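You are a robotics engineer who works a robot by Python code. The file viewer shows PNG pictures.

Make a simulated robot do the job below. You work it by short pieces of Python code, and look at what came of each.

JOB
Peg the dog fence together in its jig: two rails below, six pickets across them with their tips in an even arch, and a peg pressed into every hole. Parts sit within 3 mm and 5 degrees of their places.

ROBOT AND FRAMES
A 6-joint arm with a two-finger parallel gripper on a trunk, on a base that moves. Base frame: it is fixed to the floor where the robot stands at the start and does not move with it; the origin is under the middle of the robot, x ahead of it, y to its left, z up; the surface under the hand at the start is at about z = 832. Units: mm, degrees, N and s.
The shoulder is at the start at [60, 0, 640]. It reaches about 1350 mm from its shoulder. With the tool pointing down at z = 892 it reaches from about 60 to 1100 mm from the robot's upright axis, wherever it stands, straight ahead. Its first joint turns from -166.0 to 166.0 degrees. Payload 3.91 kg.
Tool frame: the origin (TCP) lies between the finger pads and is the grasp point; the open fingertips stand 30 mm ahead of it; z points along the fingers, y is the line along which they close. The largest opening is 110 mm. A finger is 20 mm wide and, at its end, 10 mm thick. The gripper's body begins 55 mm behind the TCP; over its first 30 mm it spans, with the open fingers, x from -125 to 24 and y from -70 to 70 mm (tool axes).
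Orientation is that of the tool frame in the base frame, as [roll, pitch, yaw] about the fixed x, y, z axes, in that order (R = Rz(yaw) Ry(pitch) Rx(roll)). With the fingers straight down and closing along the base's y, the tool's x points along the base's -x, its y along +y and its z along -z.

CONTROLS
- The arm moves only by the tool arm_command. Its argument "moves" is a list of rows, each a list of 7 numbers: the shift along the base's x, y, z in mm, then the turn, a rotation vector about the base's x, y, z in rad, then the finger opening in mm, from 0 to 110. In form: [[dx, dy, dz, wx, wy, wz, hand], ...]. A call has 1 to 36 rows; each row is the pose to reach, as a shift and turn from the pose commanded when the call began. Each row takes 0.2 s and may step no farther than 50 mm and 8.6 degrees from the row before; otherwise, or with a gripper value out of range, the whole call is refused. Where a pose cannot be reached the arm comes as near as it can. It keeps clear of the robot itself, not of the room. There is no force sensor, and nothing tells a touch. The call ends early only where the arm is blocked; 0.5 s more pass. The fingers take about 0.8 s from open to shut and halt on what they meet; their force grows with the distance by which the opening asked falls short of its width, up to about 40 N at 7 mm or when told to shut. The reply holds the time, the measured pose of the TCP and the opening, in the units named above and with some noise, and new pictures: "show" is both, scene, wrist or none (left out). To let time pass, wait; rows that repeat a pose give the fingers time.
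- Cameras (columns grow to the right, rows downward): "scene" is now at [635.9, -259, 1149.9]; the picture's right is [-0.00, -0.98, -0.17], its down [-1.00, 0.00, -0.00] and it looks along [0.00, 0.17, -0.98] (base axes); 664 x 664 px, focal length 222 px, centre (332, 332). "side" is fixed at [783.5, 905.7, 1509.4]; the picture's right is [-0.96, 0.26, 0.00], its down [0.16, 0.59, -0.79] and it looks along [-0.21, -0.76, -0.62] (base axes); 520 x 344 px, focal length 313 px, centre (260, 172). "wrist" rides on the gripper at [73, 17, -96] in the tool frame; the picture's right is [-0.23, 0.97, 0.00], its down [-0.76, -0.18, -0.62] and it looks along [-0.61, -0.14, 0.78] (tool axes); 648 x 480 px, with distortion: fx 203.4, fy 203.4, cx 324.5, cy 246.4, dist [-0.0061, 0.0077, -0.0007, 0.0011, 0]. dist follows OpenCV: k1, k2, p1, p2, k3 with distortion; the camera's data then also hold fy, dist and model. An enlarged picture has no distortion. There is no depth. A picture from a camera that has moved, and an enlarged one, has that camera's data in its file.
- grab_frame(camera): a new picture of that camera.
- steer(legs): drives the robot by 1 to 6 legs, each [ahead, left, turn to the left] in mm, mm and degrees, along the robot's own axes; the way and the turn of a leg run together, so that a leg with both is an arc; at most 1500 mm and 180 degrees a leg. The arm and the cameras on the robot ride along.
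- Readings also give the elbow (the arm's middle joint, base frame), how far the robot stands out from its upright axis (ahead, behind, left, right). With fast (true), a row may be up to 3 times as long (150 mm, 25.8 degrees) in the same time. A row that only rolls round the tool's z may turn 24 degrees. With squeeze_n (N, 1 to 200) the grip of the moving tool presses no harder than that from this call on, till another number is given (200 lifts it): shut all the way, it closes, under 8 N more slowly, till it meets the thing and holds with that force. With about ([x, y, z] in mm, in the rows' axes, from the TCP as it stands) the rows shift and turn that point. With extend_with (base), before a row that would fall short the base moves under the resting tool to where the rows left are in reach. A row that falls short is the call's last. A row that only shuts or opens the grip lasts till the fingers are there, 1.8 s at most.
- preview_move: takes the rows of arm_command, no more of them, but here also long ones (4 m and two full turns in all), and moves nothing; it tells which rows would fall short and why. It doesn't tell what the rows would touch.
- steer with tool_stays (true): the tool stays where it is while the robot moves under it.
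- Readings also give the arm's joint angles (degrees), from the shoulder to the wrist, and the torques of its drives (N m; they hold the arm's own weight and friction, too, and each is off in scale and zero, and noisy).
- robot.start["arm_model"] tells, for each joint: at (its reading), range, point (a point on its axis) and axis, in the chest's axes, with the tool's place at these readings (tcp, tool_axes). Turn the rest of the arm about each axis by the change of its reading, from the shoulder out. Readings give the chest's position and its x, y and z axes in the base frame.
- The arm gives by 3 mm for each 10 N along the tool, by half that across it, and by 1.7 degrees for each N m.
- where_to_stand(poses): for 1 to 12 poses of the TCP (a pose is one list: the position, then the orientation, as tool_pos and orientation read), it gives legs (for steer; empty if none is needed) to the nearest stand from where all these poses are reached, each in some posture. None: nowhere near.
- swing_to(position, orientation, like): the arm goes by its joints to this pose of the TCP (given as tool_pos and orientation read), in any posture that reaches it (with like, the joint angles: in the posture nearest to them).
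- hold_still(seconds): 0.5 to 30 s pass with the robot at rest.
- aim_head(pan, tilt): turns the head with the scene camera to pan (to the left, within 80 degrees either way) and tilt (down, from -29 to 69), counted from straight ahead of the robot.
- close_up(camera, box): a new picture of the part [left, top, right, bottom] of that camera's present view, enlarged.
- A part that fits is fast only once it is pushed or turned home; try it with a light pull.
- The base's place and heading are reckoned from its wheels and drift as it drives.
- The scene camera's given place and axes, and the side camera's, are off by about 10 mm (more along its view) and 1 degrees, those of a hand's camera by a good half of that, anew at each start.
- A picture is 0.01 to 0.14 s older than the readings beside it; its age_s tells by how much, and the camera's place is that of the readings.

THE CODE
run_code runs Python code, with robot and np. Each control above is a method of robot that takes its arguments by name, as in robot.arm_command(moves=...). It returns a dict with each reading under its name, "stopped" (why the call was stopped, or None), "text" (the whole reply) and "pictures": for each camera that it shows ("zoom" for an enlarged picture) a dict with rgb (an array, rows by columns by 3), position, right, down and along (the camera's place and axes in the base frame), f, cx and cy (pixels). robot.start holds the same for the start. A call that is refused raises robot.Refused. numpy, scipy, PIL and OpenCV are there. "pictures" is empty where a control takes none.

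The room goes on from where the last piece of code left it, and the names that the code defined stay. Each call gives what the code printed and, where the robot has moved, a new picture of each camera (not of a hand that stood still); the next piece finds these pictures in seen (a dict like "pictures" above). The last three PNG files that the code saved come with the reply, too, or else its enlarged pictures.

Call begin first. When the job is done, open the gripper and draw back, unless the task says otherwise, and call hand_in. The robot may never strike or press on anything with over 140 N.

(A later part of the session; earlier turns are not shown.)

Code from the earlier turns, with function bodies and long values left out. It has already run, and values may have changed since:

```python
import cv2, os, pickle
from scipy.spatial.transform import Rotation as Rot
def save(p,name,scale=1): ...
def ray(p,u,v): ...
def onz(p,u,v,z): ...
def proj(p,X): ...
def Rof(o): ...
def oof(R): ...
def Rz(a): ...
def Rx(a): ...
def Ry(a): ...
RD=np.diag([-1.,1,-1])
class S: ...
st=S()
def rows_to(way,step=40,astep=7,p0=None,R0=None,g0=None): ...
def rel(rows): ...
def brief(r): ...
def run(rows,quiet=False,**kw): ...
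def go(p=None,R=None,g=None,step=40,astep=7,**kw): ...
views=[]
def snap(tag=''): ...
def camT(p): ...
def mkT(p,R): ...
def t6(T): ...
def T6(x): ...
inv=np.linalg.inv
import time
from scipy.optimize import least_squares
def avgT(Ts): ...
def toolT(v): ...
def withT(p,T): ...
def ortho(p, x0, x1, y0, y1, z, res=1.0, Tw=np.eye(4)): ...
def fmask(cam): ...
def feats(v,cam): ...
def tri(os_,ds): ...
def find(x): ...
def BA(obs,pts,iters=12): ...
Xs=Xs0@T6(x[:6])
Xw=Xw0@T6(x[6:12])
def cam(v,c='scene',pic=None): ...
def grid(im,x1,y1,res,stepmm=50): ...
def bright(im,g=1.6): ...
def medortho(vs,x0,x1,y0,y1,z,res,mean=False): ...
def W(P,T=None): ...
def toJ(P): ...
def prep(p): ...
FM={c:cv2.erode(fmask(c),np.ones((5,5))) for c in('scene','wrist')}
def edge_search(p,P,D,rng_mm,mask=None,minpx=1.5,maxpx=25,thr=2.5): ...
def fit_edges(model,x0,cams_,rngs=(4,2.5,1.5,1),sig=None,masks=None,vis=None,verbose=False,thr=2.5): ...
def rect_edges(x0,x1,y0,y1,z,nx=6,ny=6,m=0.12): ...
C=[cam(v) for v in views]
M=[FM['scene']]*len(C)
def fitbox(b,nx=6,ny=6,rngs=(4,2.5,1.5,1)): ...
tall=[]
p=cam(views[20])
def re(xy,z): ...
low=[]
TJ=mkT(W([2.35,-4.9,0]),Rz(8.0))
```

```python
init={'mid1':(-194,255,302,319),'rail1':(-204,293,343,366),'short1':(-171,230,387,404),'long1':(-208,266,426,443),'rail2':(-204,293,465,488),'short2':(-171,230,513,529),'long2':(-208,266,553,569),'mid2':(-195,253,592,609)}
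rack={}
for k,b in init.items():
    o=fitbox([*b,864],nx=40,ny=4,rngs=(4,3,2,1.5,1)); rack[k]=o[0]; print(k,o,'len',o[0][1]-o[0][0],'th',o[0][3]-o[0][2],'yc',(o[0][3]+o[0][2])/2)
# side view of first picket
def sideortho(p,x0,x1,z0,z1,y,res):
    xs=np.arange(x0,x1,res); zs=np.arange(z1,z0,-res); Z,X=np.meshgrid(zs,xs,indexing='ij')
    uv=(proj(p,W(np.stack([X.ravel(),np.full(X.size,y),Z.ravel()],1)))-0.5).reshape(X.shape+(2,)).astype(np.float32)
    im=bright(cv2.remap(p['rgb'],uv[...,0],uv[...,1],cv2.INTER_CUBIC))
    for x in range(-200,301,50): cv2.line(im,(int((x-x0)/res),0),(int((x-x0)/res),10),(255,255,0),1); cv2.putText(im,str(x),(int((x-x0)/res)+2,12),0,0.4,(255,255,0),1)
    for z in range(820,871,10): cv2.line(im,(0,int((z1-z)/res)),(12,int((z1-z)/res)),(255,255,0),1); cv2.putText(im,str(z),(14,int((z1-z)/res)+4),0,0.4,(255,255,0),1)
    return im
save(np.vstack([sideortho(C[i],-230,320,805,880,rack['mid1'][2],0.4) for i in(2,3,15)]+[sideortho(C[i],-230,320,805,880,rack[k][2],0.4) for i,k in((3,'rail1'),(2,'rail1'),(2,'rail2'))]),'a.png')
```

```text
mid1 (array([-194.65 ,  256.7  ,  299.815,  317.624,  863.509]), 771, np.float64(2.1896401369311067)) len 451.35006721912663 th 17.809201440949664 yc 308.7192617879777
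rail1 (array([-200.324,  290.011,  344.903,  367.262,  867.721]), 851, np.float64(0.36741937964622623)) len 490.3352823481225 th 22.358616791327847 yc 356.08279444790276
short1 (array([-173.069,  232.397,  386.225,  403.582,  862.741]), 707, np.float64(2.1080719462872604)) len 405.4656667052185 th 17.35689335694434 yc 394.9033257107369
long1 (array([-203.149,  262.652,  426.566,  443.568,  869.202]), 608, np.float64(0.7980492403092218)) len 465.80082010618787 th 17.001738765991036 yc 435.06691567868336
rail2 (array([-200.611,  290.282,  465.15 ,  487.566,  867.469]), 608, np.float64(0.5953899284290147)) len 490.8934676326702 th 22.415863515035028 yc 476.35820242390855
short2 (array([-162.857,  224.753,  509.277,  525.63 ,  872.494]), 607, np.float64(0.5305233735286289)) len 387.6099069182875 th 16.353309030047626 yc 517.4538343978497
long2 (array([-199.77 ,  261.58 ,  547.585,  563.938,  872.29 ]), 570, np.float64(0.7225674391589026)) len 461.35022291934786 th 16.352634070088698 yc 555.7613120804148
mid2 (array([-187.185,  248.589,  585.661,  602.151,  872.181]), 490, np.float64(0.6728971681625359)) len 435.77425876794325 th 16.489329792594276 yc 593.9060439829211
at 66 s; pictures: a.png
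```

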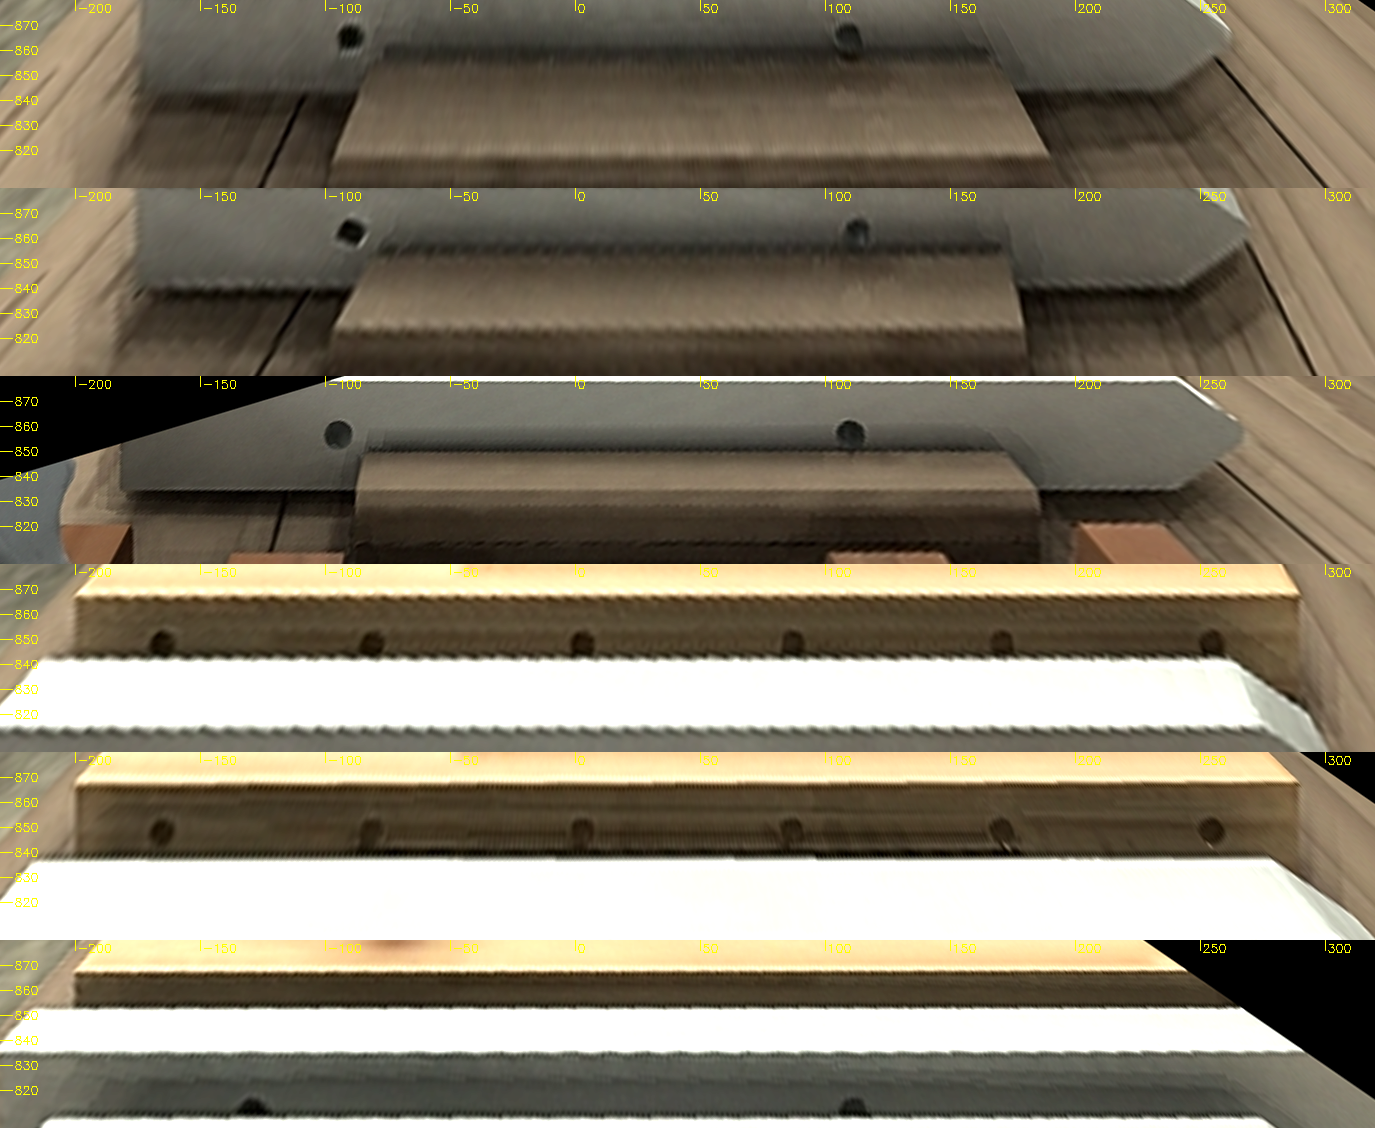

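```python
p=C[13]
def re(p,xy,z0,z):
    o=p['position']; X=W([xy[0],xy[1],z0]); return toJ(o+(X-o)*(z-o[2])/(X[2]-o[2]))
init={'mid1':(-194,256,301,318),'short1':(-170,232,387,403),'long1':(-208,268,426,443),'short2':(-170,232,511.5,528),'long2':(-208,269,550.5,567.5),'mid2':(-195,256,590.5,607)}
for k,b in init.items():
    a=re(p,(b[0],b[2]),864,872.3);c=re(p,(b[1],b[3]),864,872.3)
    o=fitbox([a[0],c[0],a[1],c[1],872.3],nx=40,ny=4,rngs=(2,1.5,1)); rack[k]=o[0]; print(k,o,'len',o[0][1]-o[0][0],'th',o[0][3]-o[0][2],'yc',(o[0][3]+o[0][2])/2)
save(np.vstack([sideortho(C[i],-230,320,805,880,rack['mid1'][2],0.4) for i in(3,15)]+[sideortho(C[i],-230,320,805,880,rack[k][3],0.4) for i,k in((13,'rail1'),(12,'rail1'))]+[sideortho(C[i],-230,320,805,880,rack[k][2],0.4) for i,k in((1,'rail2'),(11,'rail2'))]),'a.png')
z=robot.close_up(camera='side',box=[170,20,260,110])['pictures']['zoom']; save(z,'b.png',2)
for J in robot.start['arm_model']['point']: print(J)
```

```text
mid1 (array([-185.869,  248.225,  306.834,  323.278,  872.739]), 1025, np.float64(0.36059474055322877)) len 434.09415511742696 th 16.444445761678082 yc 315.0557289786393
short1 (array([-162.605,  224.747,  388.963,  405.34 ,  872.659]), 772, np.float64(0.4487604801785245)) len 387.35204868840844 th 16.376384461258397 yc 397.1515054318992
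long1 (array([-199.224,  261.353,  426.997,  443.545,  872.532]), 701, np.float64(0.518759522181748)) len 460.5771094616106 th 16.54835730031334 yc 435.27094106646683
short2 (array([-162.855,  224.75 ,  509.276,  525.628,  872.495]), 607, np.float64(0.5309438744647997)) len 387.60479337698 th 16.352587683179195 yc 517.4519162156478
long2 (array([-199.708,  261.562,  547.542,  563.888,  872.34 ]), 570, np.float64(0.6931329318457581)) len 461.26944391868506 th 16.346010161291133 yc 555.7149402949623
mid2 (array([-187.183,  248.585,  585.654,  602.143,  872.187]), 490, np.float64(0.6599050569894596)) len 435.7680301769634 th 16.48869918284288 yc 593.8988069302422
[-1.2, 0.4, -149.3]
[-1.5, 0.5, 0.7]
[-14.3, 8.1, 177.9]
[-4.7, 2.1, 595.3]
[141.3, -85.0, 657.6]
[459.4, -274.9, 692.4]
[459.7, -274.9, 622.4]
at 66 s; pictures: a.png, b.png
```

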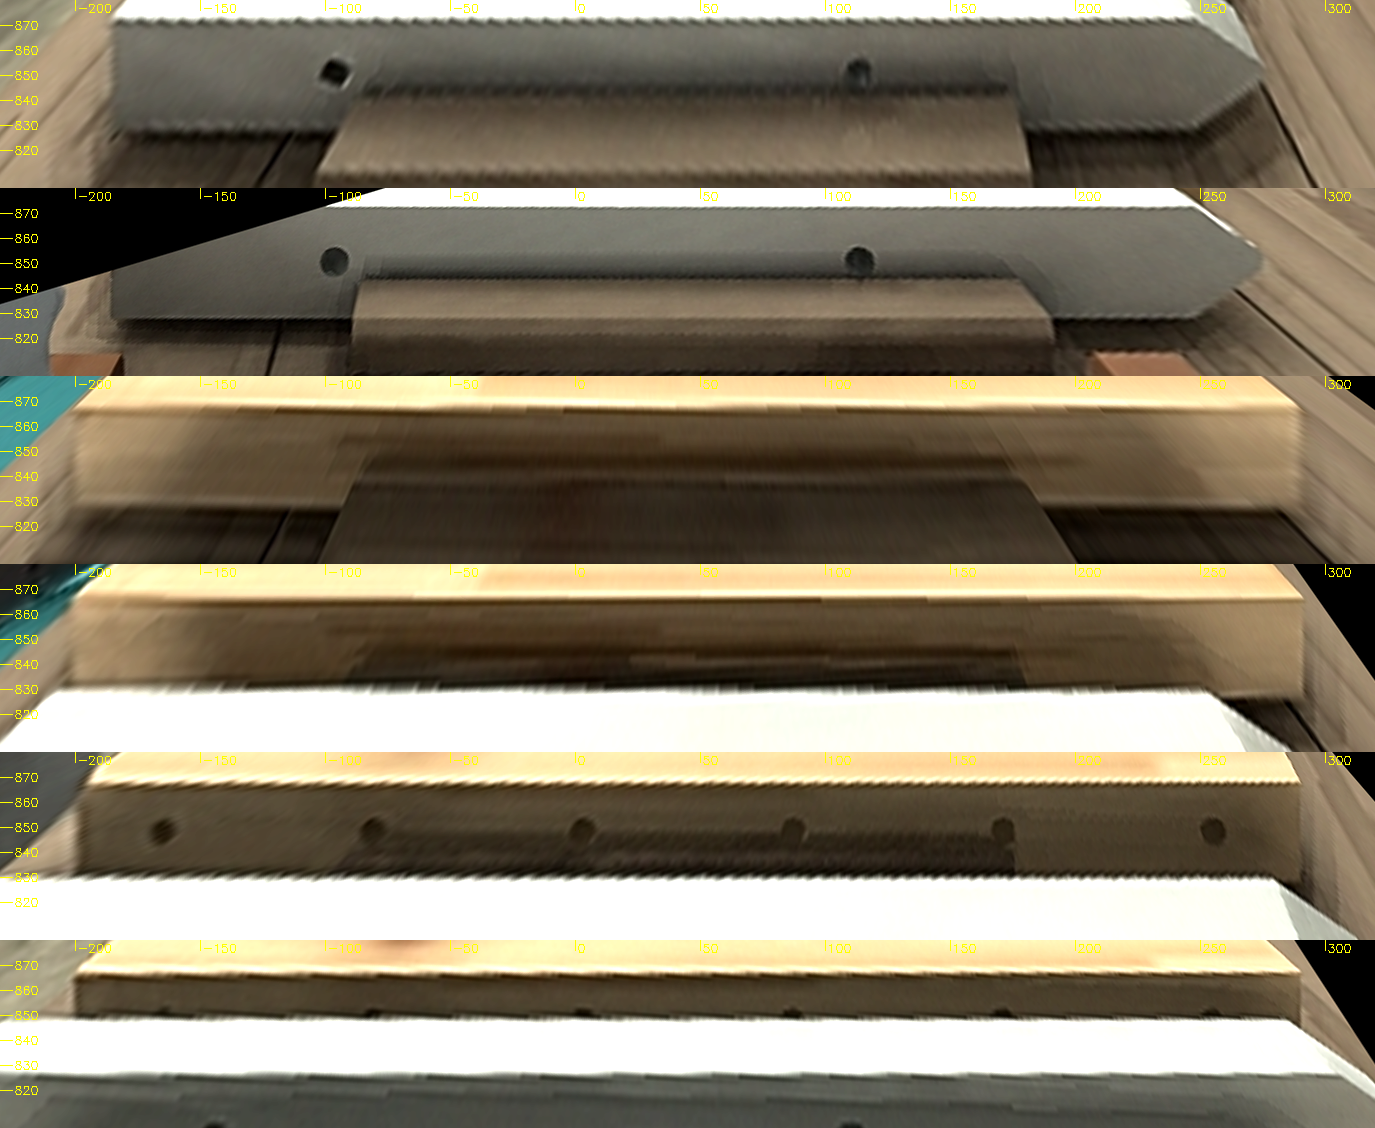

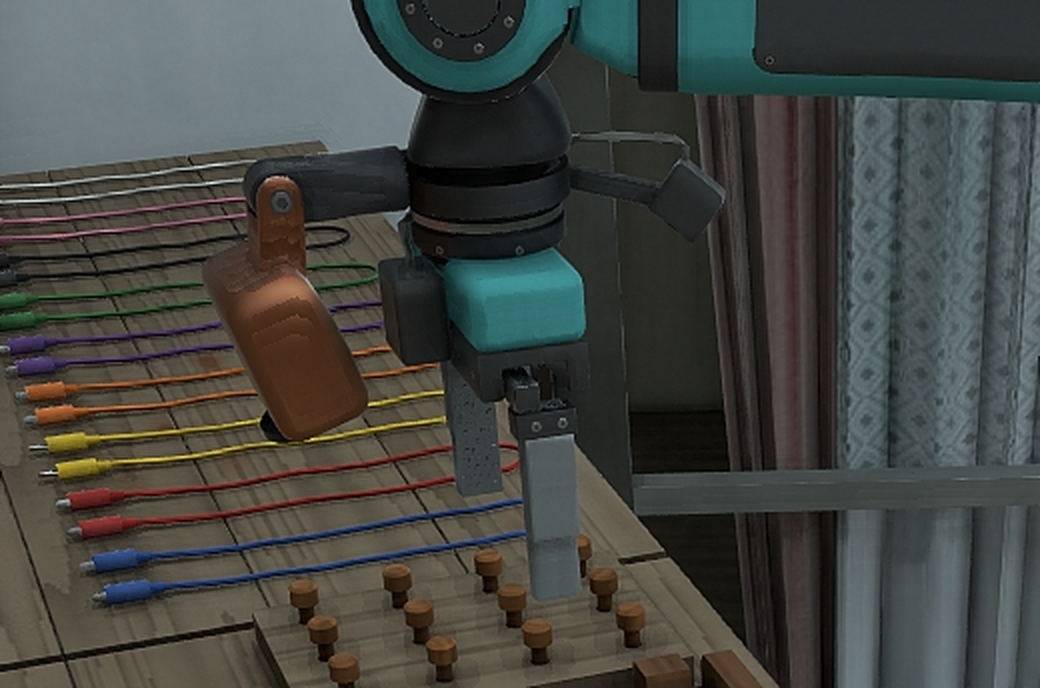

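```python
am=robot.start['arm_model']; JI=[0,1,3,4,5,6]
def FK(q,full=False):
    T=np.eye(4); pts=[];axs=[]
    for k in JI:
        a=np.array(am['axis'][k]);a/=np.linalg.norm(a);p=np.array(am['point'][k]);R=Rot.from_rotvec(a*np.radians(q[k]-am['at'][k])).as_matrix()
        pts.append(T[:3,:3]@p+T[:3,3]);axs.append(T[:3,:3]@a)
        T=T@mkT(p-R@p,R)
    Ch=mkT(robot.start['chest position'],np.array(robot.start['chest axes']).T)
    Tt=Ch@T@mkT(am['tcp'],np.array(am['tool_axes']).T)
    if full: return Tt,W(np.array(pts),Ch),np.array(axs)@Ch[:3,:3].T
    return Tt
def IK(p,R,q0):
    q0=np.array(q0,float)
    def f(x):
        q=q0.copy();q[JI]=x;T=FK(q); return np.r_[T[:3,3]-p,200*Rot.from_matrix(T[:3,:3]@R.T).as_rotvec()]
    s=least_squares(f,q0[JI]);q=q0.copy();q[JI]=s.x;return q
print([np.round(FK(v['J'])[:3,3]-v['T'][:3,3],1) for v in views[::3]])
RJ=TJ[:3,:3]
def RT(yaw=0,lean=0): # lean: about the jig's y; negative = hand leans toward the robot
    return RJ@Ry(lean)@Rz(yaw)@RD
q=np.array(st.last['joint angles'])
for yaw in(0,45,90): q=IK(W([0,0,1000]),RT(yaw),q)
for th in range(0,75,10):
    q=IK(W([0,0,880]),RT(90,-th),q); T,pt,ax=FK(q,True); print(th,q.round(0),toJ(pt[4]).round(),ax[4].round(2))
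go([700,300,1150],Rz(90)@RD)
v=snap();v['T0']=toolT(v)
s=robot.grab_frame(camera='side')['pictures']['side']; c=proj(s,v['p']+[0,0,90])[0];print(c)
z=robot.close_up(camera='side',box=[int(c[0]-70),int(c[1]-70),int(c[0]+70),int(c[1]+70)])['pictures']['zoom']; save(z,'a.png',2.5)
```

```text
[array([-4.1, -2.1,  3.4]), array([-3.6,  0.6,  2.2]), array([-4.2,  1.2,  3.3]), array([-2.9,  1. ,  2. ]), array([-3. , -2.8,  2.5]), array([-1.3,  0.6,  1.1]), array([-3. ,  2.5,  3.2])]
0 [   9.    7.    0.  102.    0.   71. -107.] [  -0.   -0. 1085.] [ 0.16  0.99 -0.  ]
10 [  10.    4.    0.  106.    4.   60. -110.] [ -36.   -0. 1082.] [0.2  0.98 0.06]
20 [  11.    1.    0.  110.    9.   50. -114.] [ -70.   -0. 1073.] [0.25 0.96 0.14]
30 [  12.   -1.    0.  115.   16.   39. -120.] [-103.   -0. 1058.] [0.31 0.92 0.25]
40 [  13.   -3.    0.  119.   29.   29. -132.] [-132.   -0. 1037.] [0.41 0.8  0.43]
50 [  15.   -4.    0.  123.   53.   22. -156.] [-157.   -0. 1012.] [0.52 0.49 0.7 ]
60 [  15.   -5.    0.  127.   90.   20. -192.] [-178.   -0.  982.] [ 0.51 -0.14  0.85]
70 [  16.   -4.    0.  130.  121.   27. -222.] [-193.   -0.  950.] [ 0.34 -0.63  0.7 ]
t=69.2 pos [698.3, 303.2, 1150.0] ori [179.9, -0.2, -90.1] gap 109.8 J [-25.5, 12.5, 0.0, 66.4, -0.1, 101.0, -64.5] T [0.71, -50.25, 2.43, -26.43, -0.41, 0.21, 0.1] stop None
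[222.77   94.034]
at 70 s; pictures: scene, wrist, side, a.png
```

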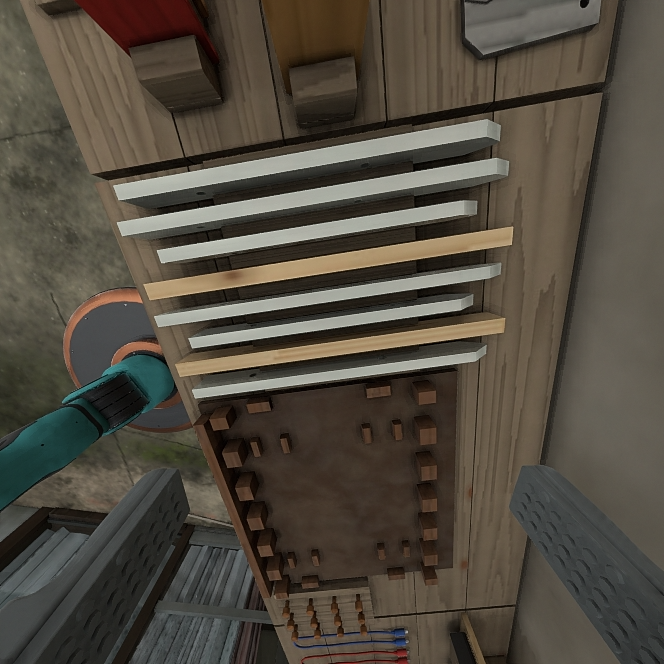

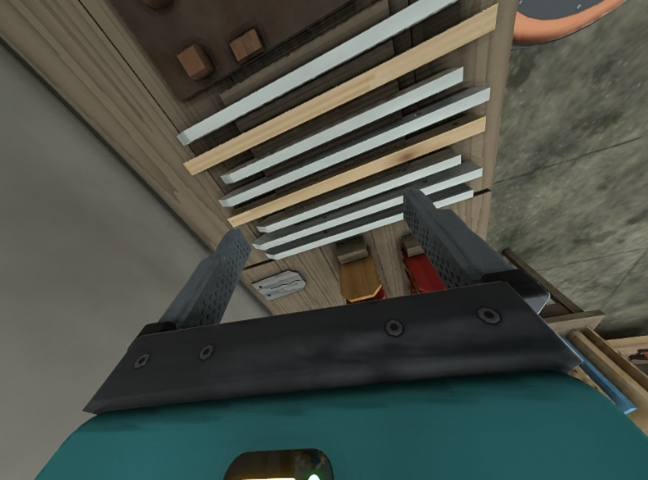

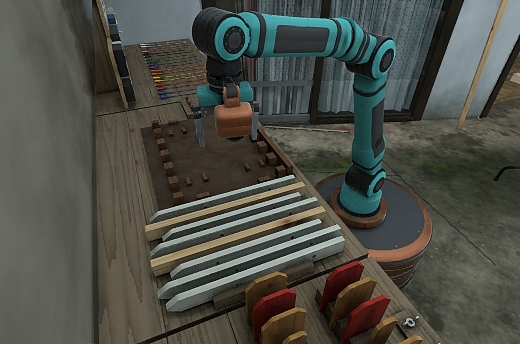

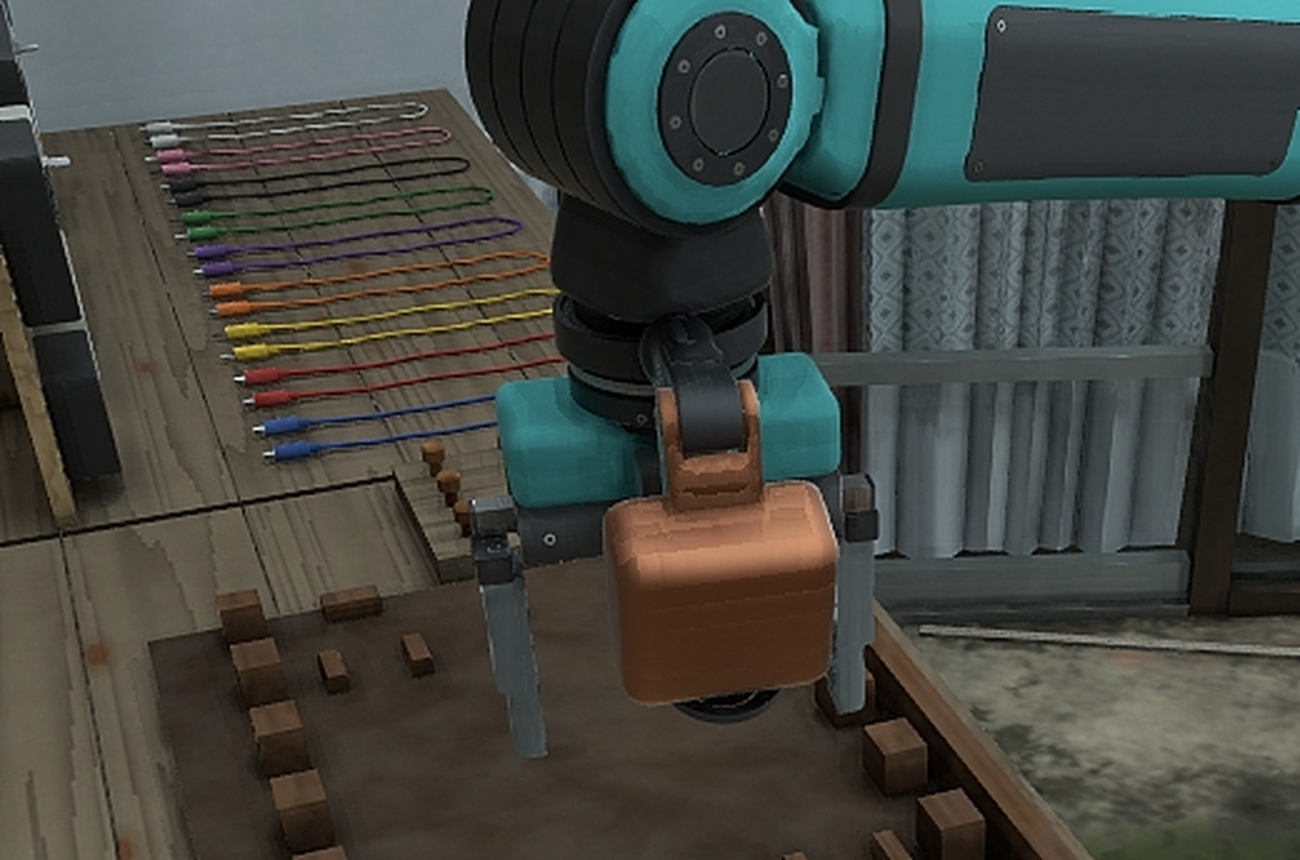

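```python
ZP=831.7; ZT=861.7; ZL=843.7
def bx(x0,x1,y0,y1,z0,z1): return dict(T=TJ@mkT([(x0+x1)/2,(y0+y1)/2,(z0+z1)/2],np.eye(3)),h=np.array([x1-x0,y1-y0,z1-z0])/2)
fixed={}
for i,xr in enumerate([(166.1,194.1),(-184.4,-156.0)]):
    for k in range(-2,3): fixed['t%d_%d'%(i,k)]=bx(*xr,84*k-17.05,84*k+17.05,ZP,ZT)
    for s in(-1,1): fixed['t%d_%d'%(i,3*s)]=bx(*xr,*sorted([s*235,s*258]),ZP,ZT)
for i,xr in enumerate([(127.6,139.1),(71.1,82.5),(-82.6,-71.0),(-139.3,-127.6)]):
    for s in(-1,1): fixed['l%d_%d'%(i,s)]=bx(*xr,s*168-17.05,s*168+17.05,ZP,ZL)
for i,xr in enumerate([(85,125.1),(-125.1,-84.9)]):
    for s in(-1,1): fixed['e%d_%d'%(i,s)]=bx(*xr,*sorted([s*247.6,s*266.2]),ZP,ZL)
fixed['bar']=bx(-216.2,-198.1,-250.3,250.3,ZP,861.2)
# boards: x along the length, y across the width, z through the thickness (holes on +z); picket boxes cover the straight part only
parts={}
for k,b in rack.items():
    wd,th=(40,22) if 'rail' in k else (45,16)
    L={'rai':490,'mid':434,'sho':387.2,'lon':460.6}[k[:3]]
    parts[k]=dict(T=TJ@mkT([(b[0]+b[1])/2,(b[2]+b[3])/2,827.6+wd/2],Rx(90)),h=np.array([L,wd,th])/2)
held=[None,None]
def finger_boxes(T,gap):
    out=[]
    for s in(-1,1):
        out.append(dict(T=T@mkT([0,s*(gap/2+5),10],np.eye(3)),h=np.array([11.5,6.5,21.5])))
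        out.append(dict(T=T@mkT([0,s*(gap/2+7.5),-28],np.eye(3)),h=np.array([12,9,31])))
    out.append(dict(T=T@mkT([0,0,-95],np.eye(3)),h=np.array([26,64,42])))
    return out
def hidden(o,P,boxes,eps=0.4):
    hid=np.zeros(len(P),bool)
    for b in boxes:
        Ti=inv(b['T']); a=Ti[:3,:3]@o+Ti[:3,3]; d=W(P,Ti)-a; d[np.abs(d)<1e-9]=1e-9; h=b['h']-eps
        t1=(-h-a)/d;t2=(h-a)/d; tn=np.minimum(t1,t2).max(1); tf=np.maximum(t1,t2).min(1)
        hid|=(tn<tf)&(tn<1)&(tf>0)
    return hid
def box_edges(h,sp=6,alle=False,skiptip=False):
    P=[];D=[];Ns=[]
    for ax in range(3):
        o=[a for a in range(3) if a!=ax]; n=max(3,int(2*h[ax]/sp)); 
        for s0 in(-1,1):
            for s1 in(-1,1):
                if not alle and not(ax!=2 and s1==1): continue
                if skiptip and ax!=0 and s0==1: continue
                for t in np.linspace(-h[ax]+2.5,h[ax]-2.5,n):
                    p=np.zeros(3);p[ax]=t;p[o[0]]=s0*h[o[0]];p[o[1]]=s1*h[o[1]];P.append(p);D.append(np.eye(3)[ax])
    return np.array(P),np.array(D)
FP=np.vstack([W(box_edges(b['h'],5)[0],b['T']) for b in fixed.values()]); FD=np.vstack([box_edges(b['h'],5)[1]@b['T'][:3,:3].T for b in fixed.values()])
def draw(p,boxes,scale=1.5,col=(0,255,0),im=None,g=1.3):
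    if im is None: im=cv2.resize(bright(p['rgb'],g),None,fx=scale,fy=scale,interpolation=cv2.INTER_CUBIC)
    for b in boxes:
        P=W(box_edges(b['h'],4,True)[0],b['T']); ok=((P-p['position'])@p['along']>10)&~hidden(p['position'],P,[b])
        for u in proj(p,P[ok])*scale:
            if 0<=u[0]<im.shape[1] and 0<=u[1]<im.shape[0]: im[int(u[1]),int(u[0])]=col
    return im
BIAS=np.array([-1.4,0.3,0.5])
def goT(T,g=None,**kw): return go(T[:3,3]-BIAS,T[:3,:3],g,**kw)
def goJ(p,R=None,g=None,**kw): return go(W(p)-BIAS,R,g,**kw)
def pathJ(way,step=40,astep=7,**kw): return run(rows_to([(None if p is None else W(p)-BIAS,R,g) for p,R,g in way],step,astep),**kw)
def grip(g,**kw):
    r=run([(st.p.copy(),st.R.copy(),g)]*2,**kw); return r
def look(tag=''):
    v=snap(tag); v['T0']=toolT(v); views.pop(); return v
def showT(T): 
    A=inv(TJ)@T; return 'xyz %s rpy %s'%(A[:3,3].round(2),oof(A[:3,:3]).round(2))
pathJ([([45,356.1,1100],RT(0),32),([45,356.1,920],RT(0),32)])
v=look(); print(showT(v['T0']))
save(draw(cam(v),list(parts.values())+list(fixed.values())+finger_boxes(v['T0'],v['gap'])),'a.png')
```

```text
t=73.6 pos [698.0, 255.6, 918.6] ori [-179.8, 0.0, -171.9] gap 32.1 J [-21.9, 9.2, 0.0, 95.0, -0.1, 75.5, 13.9] T [-1.19, -45.41, 2.18, -28.07, -0.44, 0.11, 0.09] stop None
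xyz [ 44.3  358.98 919.4 ] rpy [-179.91    0.04 -179.94]
at 74 s; pictures: scene, wrist, side, a.png
```

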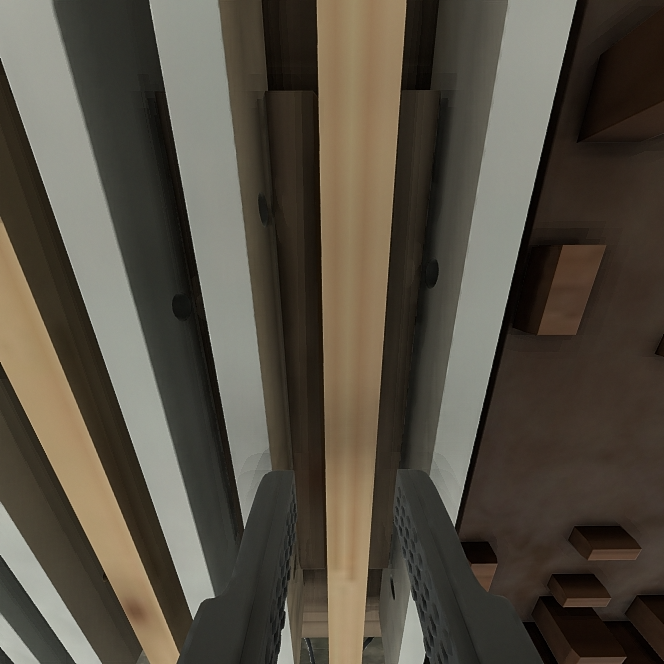

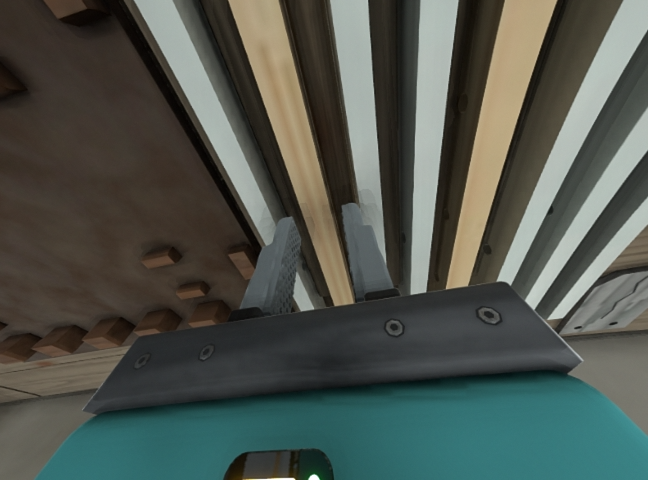

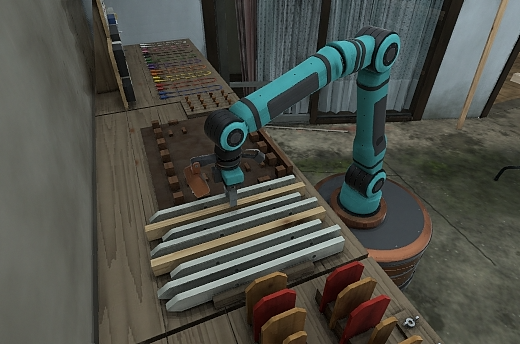

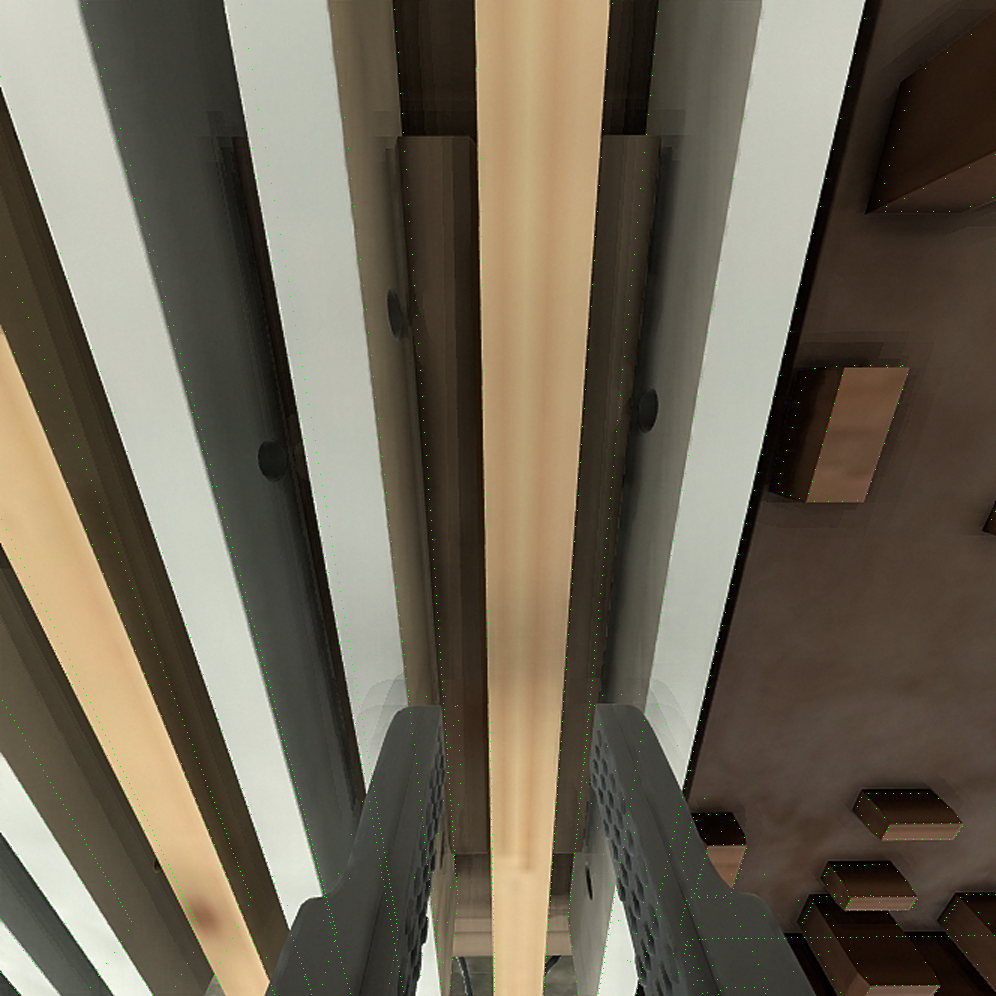

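```python
def fit_scene(vs,free=(),use=None,rngs=(3,2,1.2,0.8),cams_=('scene',),psig=None,verbose=True,alle=False,insig=(.4,.07),rigid=None):
    # vs: views; free: names of parts whose pose is fitted; use: names of parts that count as landmarks
    use=[k for k in (parts if use is None else use) if k not in free]
    nvw=len(vs); x=np.zeros(6*nvw+6*len(free))
    sig=np.r_[np.tile([insig[0]]*3+[insig[1]]*3,nvw),np.tile([5,5,5,3,3,3] if psig is None else psig,len(free))]
    E={k:box_edges(b['h'],5,alle and k in free,'rail' not in k) for k,b in parts.items()}
    if use:
        SP=np.vstack([FP]+[W(E[k][0],parts[k]['T']) for k in use]); SD=np.vstack([FD]+[E[k][1]@parts[k]['T'][:3,:3].T for k in use])
    else: SP,SD=FP,FD
    def Tv(x,i): return vs[i]['T0']@T6(x[6*i:6*i+6])
    def Tp(x,j,i):
        k=free[j]; d=T6(x[6*nvw+6*j:6*nvw+6*j+6])
        return Tv(x,i)@held[1]@d if held[0]==k else parts[k]['T']@d
    def geo(x,i):
        Ts=[Tp(x,j,i) for j in range(len(free))]
        return np.vstack([SP]+[W(E[k][0],T) for k,T in zip(free,Ts)]),np.vstack([SD]+[E[k][1]@T[:3,:3].T for k,T in zip(free,Ts)]),Ts
    for rg in rngs:
        data=[]
        for i,v in enumerate(vs):
            P,D,Ts=geo(x,i); T=Tv(x,i)
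            boxes=list(fixed.values())+[b for k,b in parts.items() if k not in free]+[dict(T=Tk,h=parts[k]['h']) for k,Tk in zip(free,Ts)]+finger_boxes(T,v['gap'])+extra
            pics=[(c,v[c]) for c in cams_]+[('scene',z) for z in v.get('zooms',[])]
            hd={}
            for c,pic in pics:
                X=Xs if c=='scene' else Xw; prep(pic); p=withT(pic,T@X)
                if c not in hd: hd[c]=hidden(p['position'],P,boxes)
                ok,q,n,dep=edge_search(p,P,D,rg); ok&=~hd[c]&(dep<420)
                if ok.sum(): data.append((i,X,pic,ok,q[ok],n[ok],np.sqrt(0.3**2+(0.12*p['f']/dep[ok])**2)*(1 if c=='scene' else 2)))
        def f(x):
            G=[geo(x,i)[0] for i in range(nvw)]
            return np.concatenate([((proj(withT(pic,Tv(x,i)@X),G[i][ok])-q)*n).sum(1)/s for i,X,pic,ok,q,n,s in data]+[x/sig*3])
        for it in range(4):
            r=f(x); Jm=np.stack([(f(x+np.eye(len(x))[k]*1e-3)-r)/1e-3 for k in range(len(x))],1)
            w=1/(1+(r/max(1,rg*1.5*0.7**it))**2); w[-len(x):]=1
            x=x-np.linalg.solve(Jm.T@(w[:,None]*Jm),Jm.T@(w*r))
    r=f(x)[:-len(x)]; sd=np.sqrt(np.diag(inv(Jm.T@(w[:,None]*Jm))))*3
    for i,v in enumerate(vs): v['T']=Tv(x,i)
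    out={}
    for j,k in enumerate(free):
        out[k]=Tp(x,j,nvw-1)
        if verbose: print(' ',k,showT(out[k]),'d',x[6*nvw+6*j:6*nvw+6*j+6].round(2),'sd',sd[6*nvw+6*j:6*nvw+6*j+6].round(2))
    if verbose: print('  n',len(r),'med %.2f'%np.median(np.abs(r)),'tool',showT(vs[-1]['T']),'corr',x[6*nvw-6:6*nvw].round(2))
    return out
extra=[]
t0=time.time(); fit_scene([v]); print(time.time()-t0)
z=robot.close_up(camera='scene',box=[240,430,460,650])['pictures']['zoom']
pz=withT(z,Xs); im=bright(z['rgb'],2)
g=v['gap']
for s in(-1,1):
    for xx in(-10,10):
        for yy in(g/2,g/2+10):
            for zz in(30,15,0):
                u=proj(pz,[xx,s*yy,zz])[0]; cv2.circle(im,(int(u[0]),int(u[1])),2,(0,255,0) if zz==30 else (255,0,0),-1)
save(im,'a.png',1.5)
```

```text
n 383 med 0.34 tool xyz [ 44.62 358.49 919.38] rpy [-179.97   -0.01 -179.95] corr [-0.33 -0.49  0.01 -0.06  0.06  0.01]
0.4965343475341797
at 74 s; pictures: a.png
```

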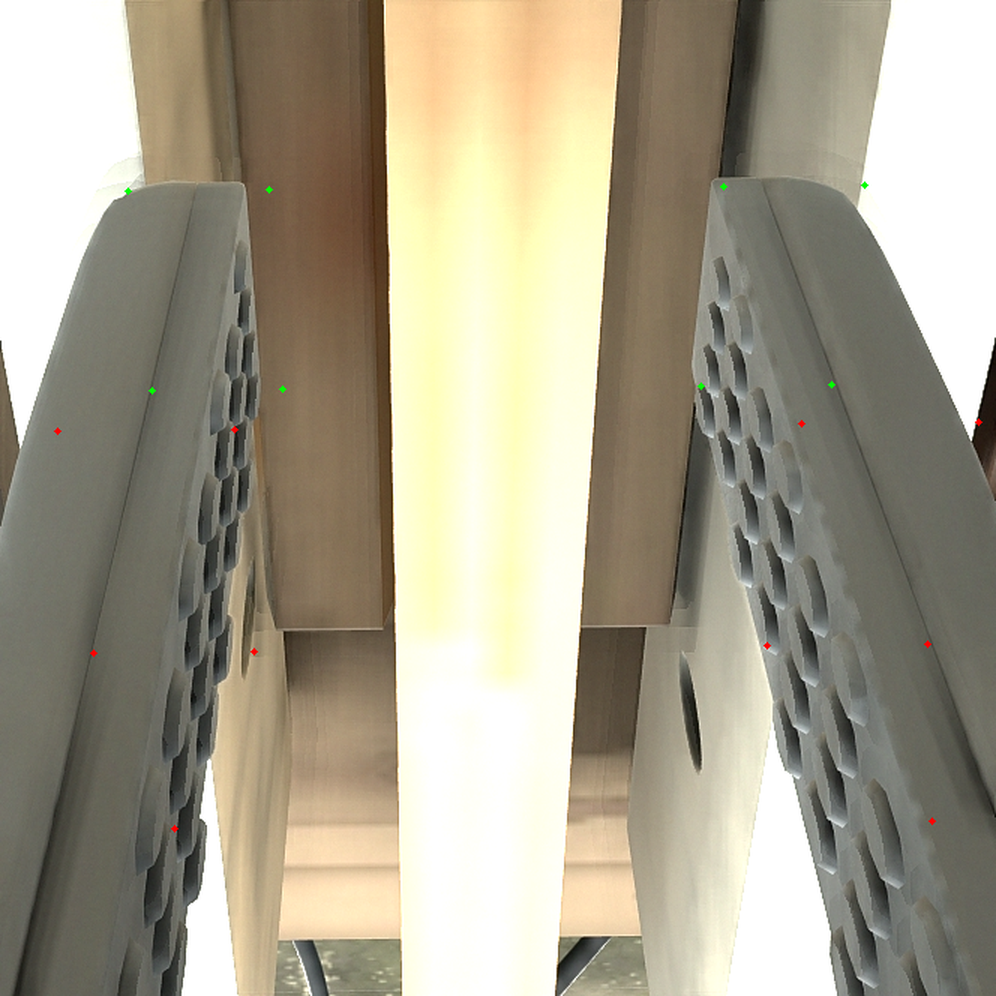

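```python
FY=1.3
def errT(Tt,T): return Tt[:3,3]-T[:3,3],np.degrees(Rot.from_matrix(Tt[:3,:3]@T[:3,:3].T).as_rotvec())
def nudge(dp,dr=None,g=None,gain=1.0,**kw):
    R=st.R if dr is None else Rot.from_rotvec(np.radians(dr)*gain).as_matrix()@st.R
    return go(st.p+np.array(dp)*gain,R,g,**kw)
def servo(Tt,n=4,tol=0.35,atol=0.12,use=None,verbose=True):
    for i in range(n+1):
        v=look(); fit_scene([v],use=use,verbose=False); dp,dr=errT(Tt,v['T'])
        if verbose: print('   err',(RJ.T@dp).round(2),(RJ.T@dr).round(2))
        if (np.linalg.norm(dp)<tol and np.linalg.norm(dr)<atol) or i==n: return v
        assert np.linalg.norm(dp)<8 and np.linalg.norm(dr)<3
        nudge(dp,dr,quiet=True)
def TT(p,R): return mkT(W(p),R)
v=servo(TT([44.9,356.1-FY,920],RT(0)))
nudge([0,0,882.7-920],step=20)
v=servo(TT([44.9,356.1-FY,882.7],RT(0)),n=2)
```

```text
err [ 0.22 -3.66  0.54] [ 0.03 -0.01 -0.05]
   err [-0.04  1.92 -0.48] [ 0.04 -0.03 -0.04]
   err [ 0.03  0.2  -0.02] [ 0.03 -0.02 -0.05]
t=78.3 pos [698.6, 252.6, 882.2] ori [-179.8, 0.1, -171.9] gap 32.1 J [-21.7, 9.9, 0.0, 98.1, -0.1, 71.8, 13.6] T [0.16, -47.05, 2.53, -27.92, -0.37, 0.0, 0.05] stop None
   err [-0.22  0.37 -0.76] [ 0.07  0.01 -0.06]
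   err [ 0.21 -0.13  0.19] [ 0.09  0.02 -0.05]
at 80 s; pictures: scene, wrist, side
```

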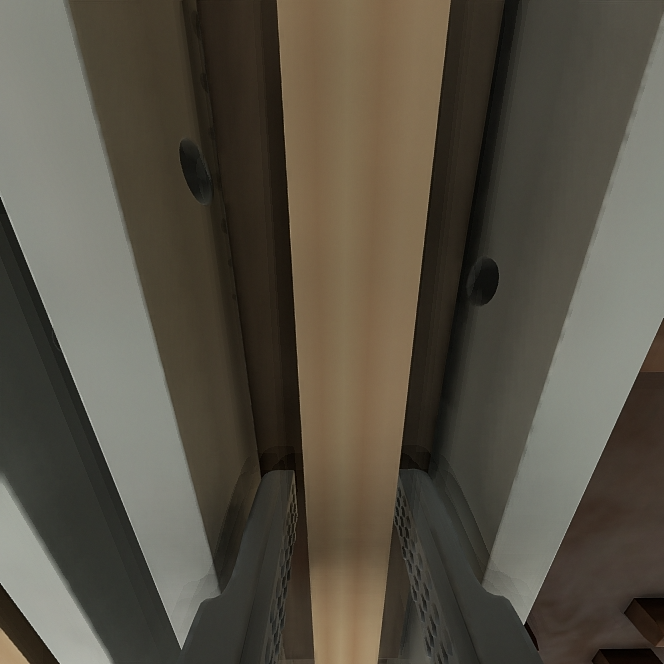

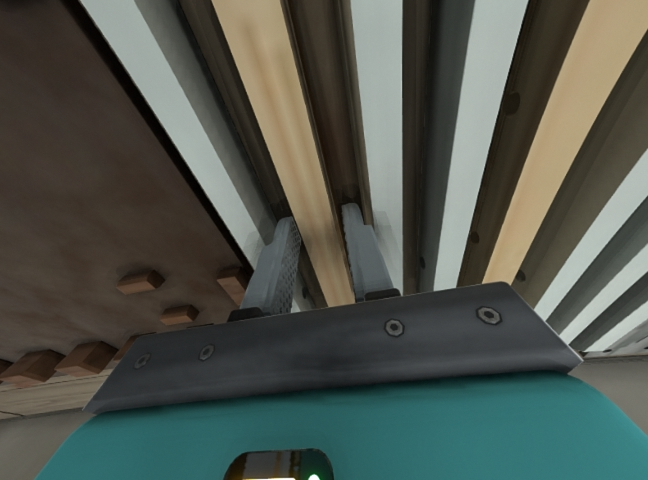

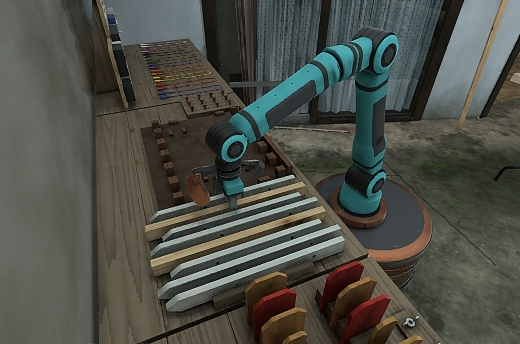

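```python
def attach(k,v):
    held[0]=k; held[1]=inv(v['T'])@parts[k]['T']
def inhand(k,**kw):
    v=look(); o=fit_scene([v],free=[k],cams_=('scene','wrist'),**kw); held[1]=inv(v['T'])@o[k]; parts[k]['T']=o[k]
    print('  in hand',held[1][:3,3].round(2),oof(held[1][:3,:3]).round(2),'gap',v['gap']); return v
grip(0)
v=look(); fit_scene([v],use=[k for k in parts if k!='rail1']); attach('rail1',v)
nudge([0,0,25],step=8)
nudge([0,0,75],step=20)
v=inhand('rail1',alle=True)
```

```text
t=80.6 pos [697.7, 253.5, 882.2] ori [-179.8, 0.0, -171.9] gap 21.7 J [-21.7, 9.9, 0.0, 98.1, -0.1, 71.8, 13.7] T [-0.48, -48.79, 2.52, -27.77, -0.46, -0.08, 0.1] stop None
  n 76 med 0.33 tool xyz [ 44.69 354.58 882.85] rpy [-179.91    0.   -179.97] corr [-0.07 -0.58 -0.35 -0.02 -0.03  0.02]
t=82.4 pos [697.2, 253.8, 907.5] ori [-179.8, 0.0, -171.9] gap 21.7 J [-21.7, 9.4, 0.0, 96.1, -0.1, 74.3, 13.7] T [-1.08, -49.24, 2.53, -29.33, -0.34, 0.14, 0.11] stop None
t=84.0 pos [697.2, 253.7, 981.8] ori [-179.8, 0.0, -171.9] gap 21.7 J [-21.8, 8.5, 0.0, 89.4, -0.1, 81.9, 13.7] T [0.15, -47.58, 2.16, -30.29, -0.47, 0.22, 0.0] stop None
  rail1 xyz [ 44.64 357.11 949.89] rpy [88.73 -0.42  0.08] d [-0.14  3.25 -0.12 -1.31  0.06  0.52] sd [5.   0.59 0.15 0.65 0.16 0.49]
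  n 1649 med 0.50 tool xyz [ 44.68 355.47 981.88] rpy [-179.95   -0.09 -179.95] corr [-0.07  0.03 -0.35 -0.07  0.    0.04]
  in hand [-0.01  1.67 32.  ] [-91.22   0.52 179.97] gap 21.7
at 84 s; pictures: scene, wrist, side
```

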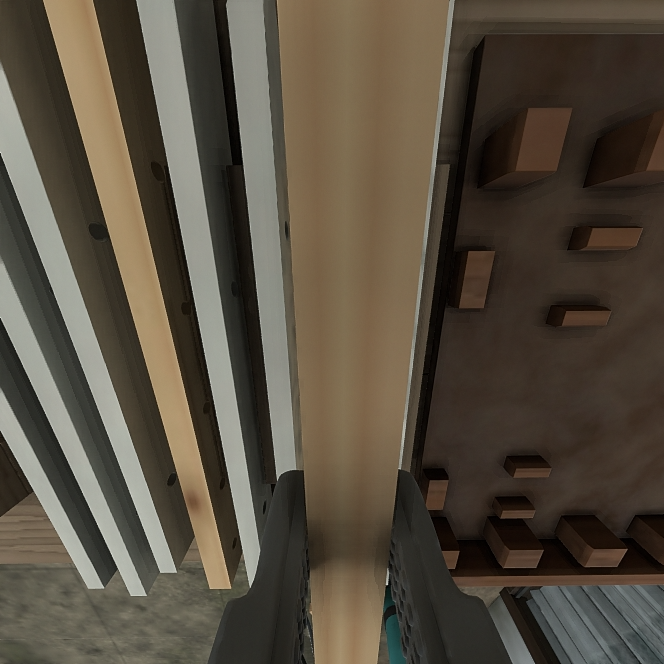

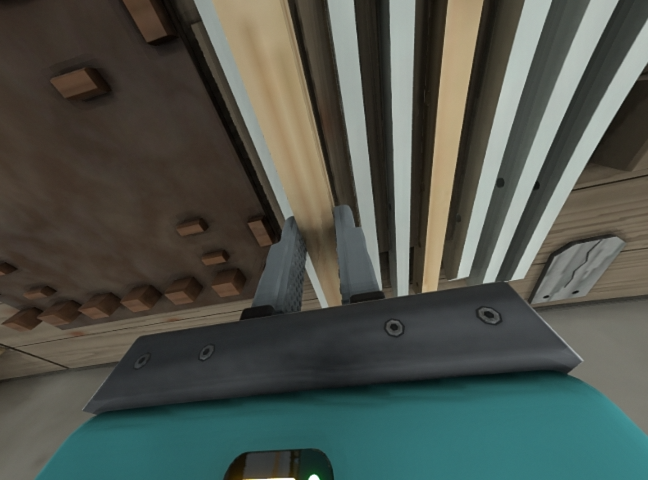

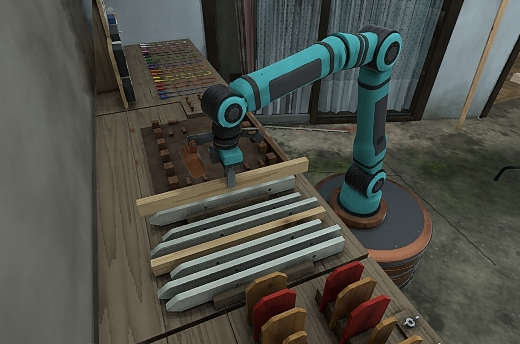

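```python
held[1]=mkT([0,FY,35.2],Rot.from_euler('xyz',[-90,0,180],degrees=True).as_matrix())
def lean_pose(k,piv,th,yaw=90):
    h=parts[k]['h']; R=RJ@Rz(yaw)@Rx(90-th); c=W(piv)-R@np.array([0,-h[1],-h[2]])
    return mkT(c,R)@inv(held[1])
def pathT(way,step=40,astep=7,**kw): return run(rows_to([(None if T is None else T[:3,3]-BIAS,None if T is None else T[:3,:3],g) for T,g in way],step,astep),**kw)
pathJ([([20,250,1010],RT(0),None),([0,0,1010],RT(90),None)],step=30,astep=5)
pathT([(lean_pose('rail1',[20,0,930],th),None) for th in(10,20,30,40,50)],step=20,astep=3.5)
pathT([(lean_pose('rail1',[20,0,ZP+25],50),None)],step=15)
v=look(); parts['rail1']['T']=v['T0']@held[1]; fit_scene([v]); print(showT(v['T']@held[1]))
z=robot.close_up(camera='side',box=[140,70,330,210])['pictures']['zoom']; save(z,'a.png',2)
```

```text
t=90.2 pos [702.3, -104.2, 1009.4] ori [-180.0, 0.1, -82.2] gap 21.7 J [9.2, 5.0, 0.0, 90.7, 0.0, 84.0, -107.0] T [0.01, -41.64, 2.45, -30.01, -0.58, 0.24, 0.27] stop None
t=93.7 pos [687.8, -105.5, 974.8] ori [-129.9, 0.1, -81.8] gap 21.7 J [15.2, -9.0, 0.0, 117.0, 37.9, 29.7, -139.5] T [0.44, -23.92, 2.3, -30.86, 0.25, -0.69, 0.08] stop None
t=95.3 pos [688.0, -106.5, 900.4] ori [-129.9, 0.1, -81.8] gap 21.7 J [15.2, -6.9, 0.0, 123.0, 49.1, 23.7, -152.0] T [0.11, -25.62, 2.34, -29.39, 0.1, -0.46, 0.18] stop None
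  n 126 med 0.72 tool xyz [-15.85   1.11 900.86] rpy [-129.82   -0.02  -89.91] corr [ 0.01  0.43  0.05  0.12  0.01 -0.02]
xyz [ 10.35   1.14 877.32] rpy [39.82  0.02 90.09]
at 96 s; pictures: scene, wrist, side, a.png
```

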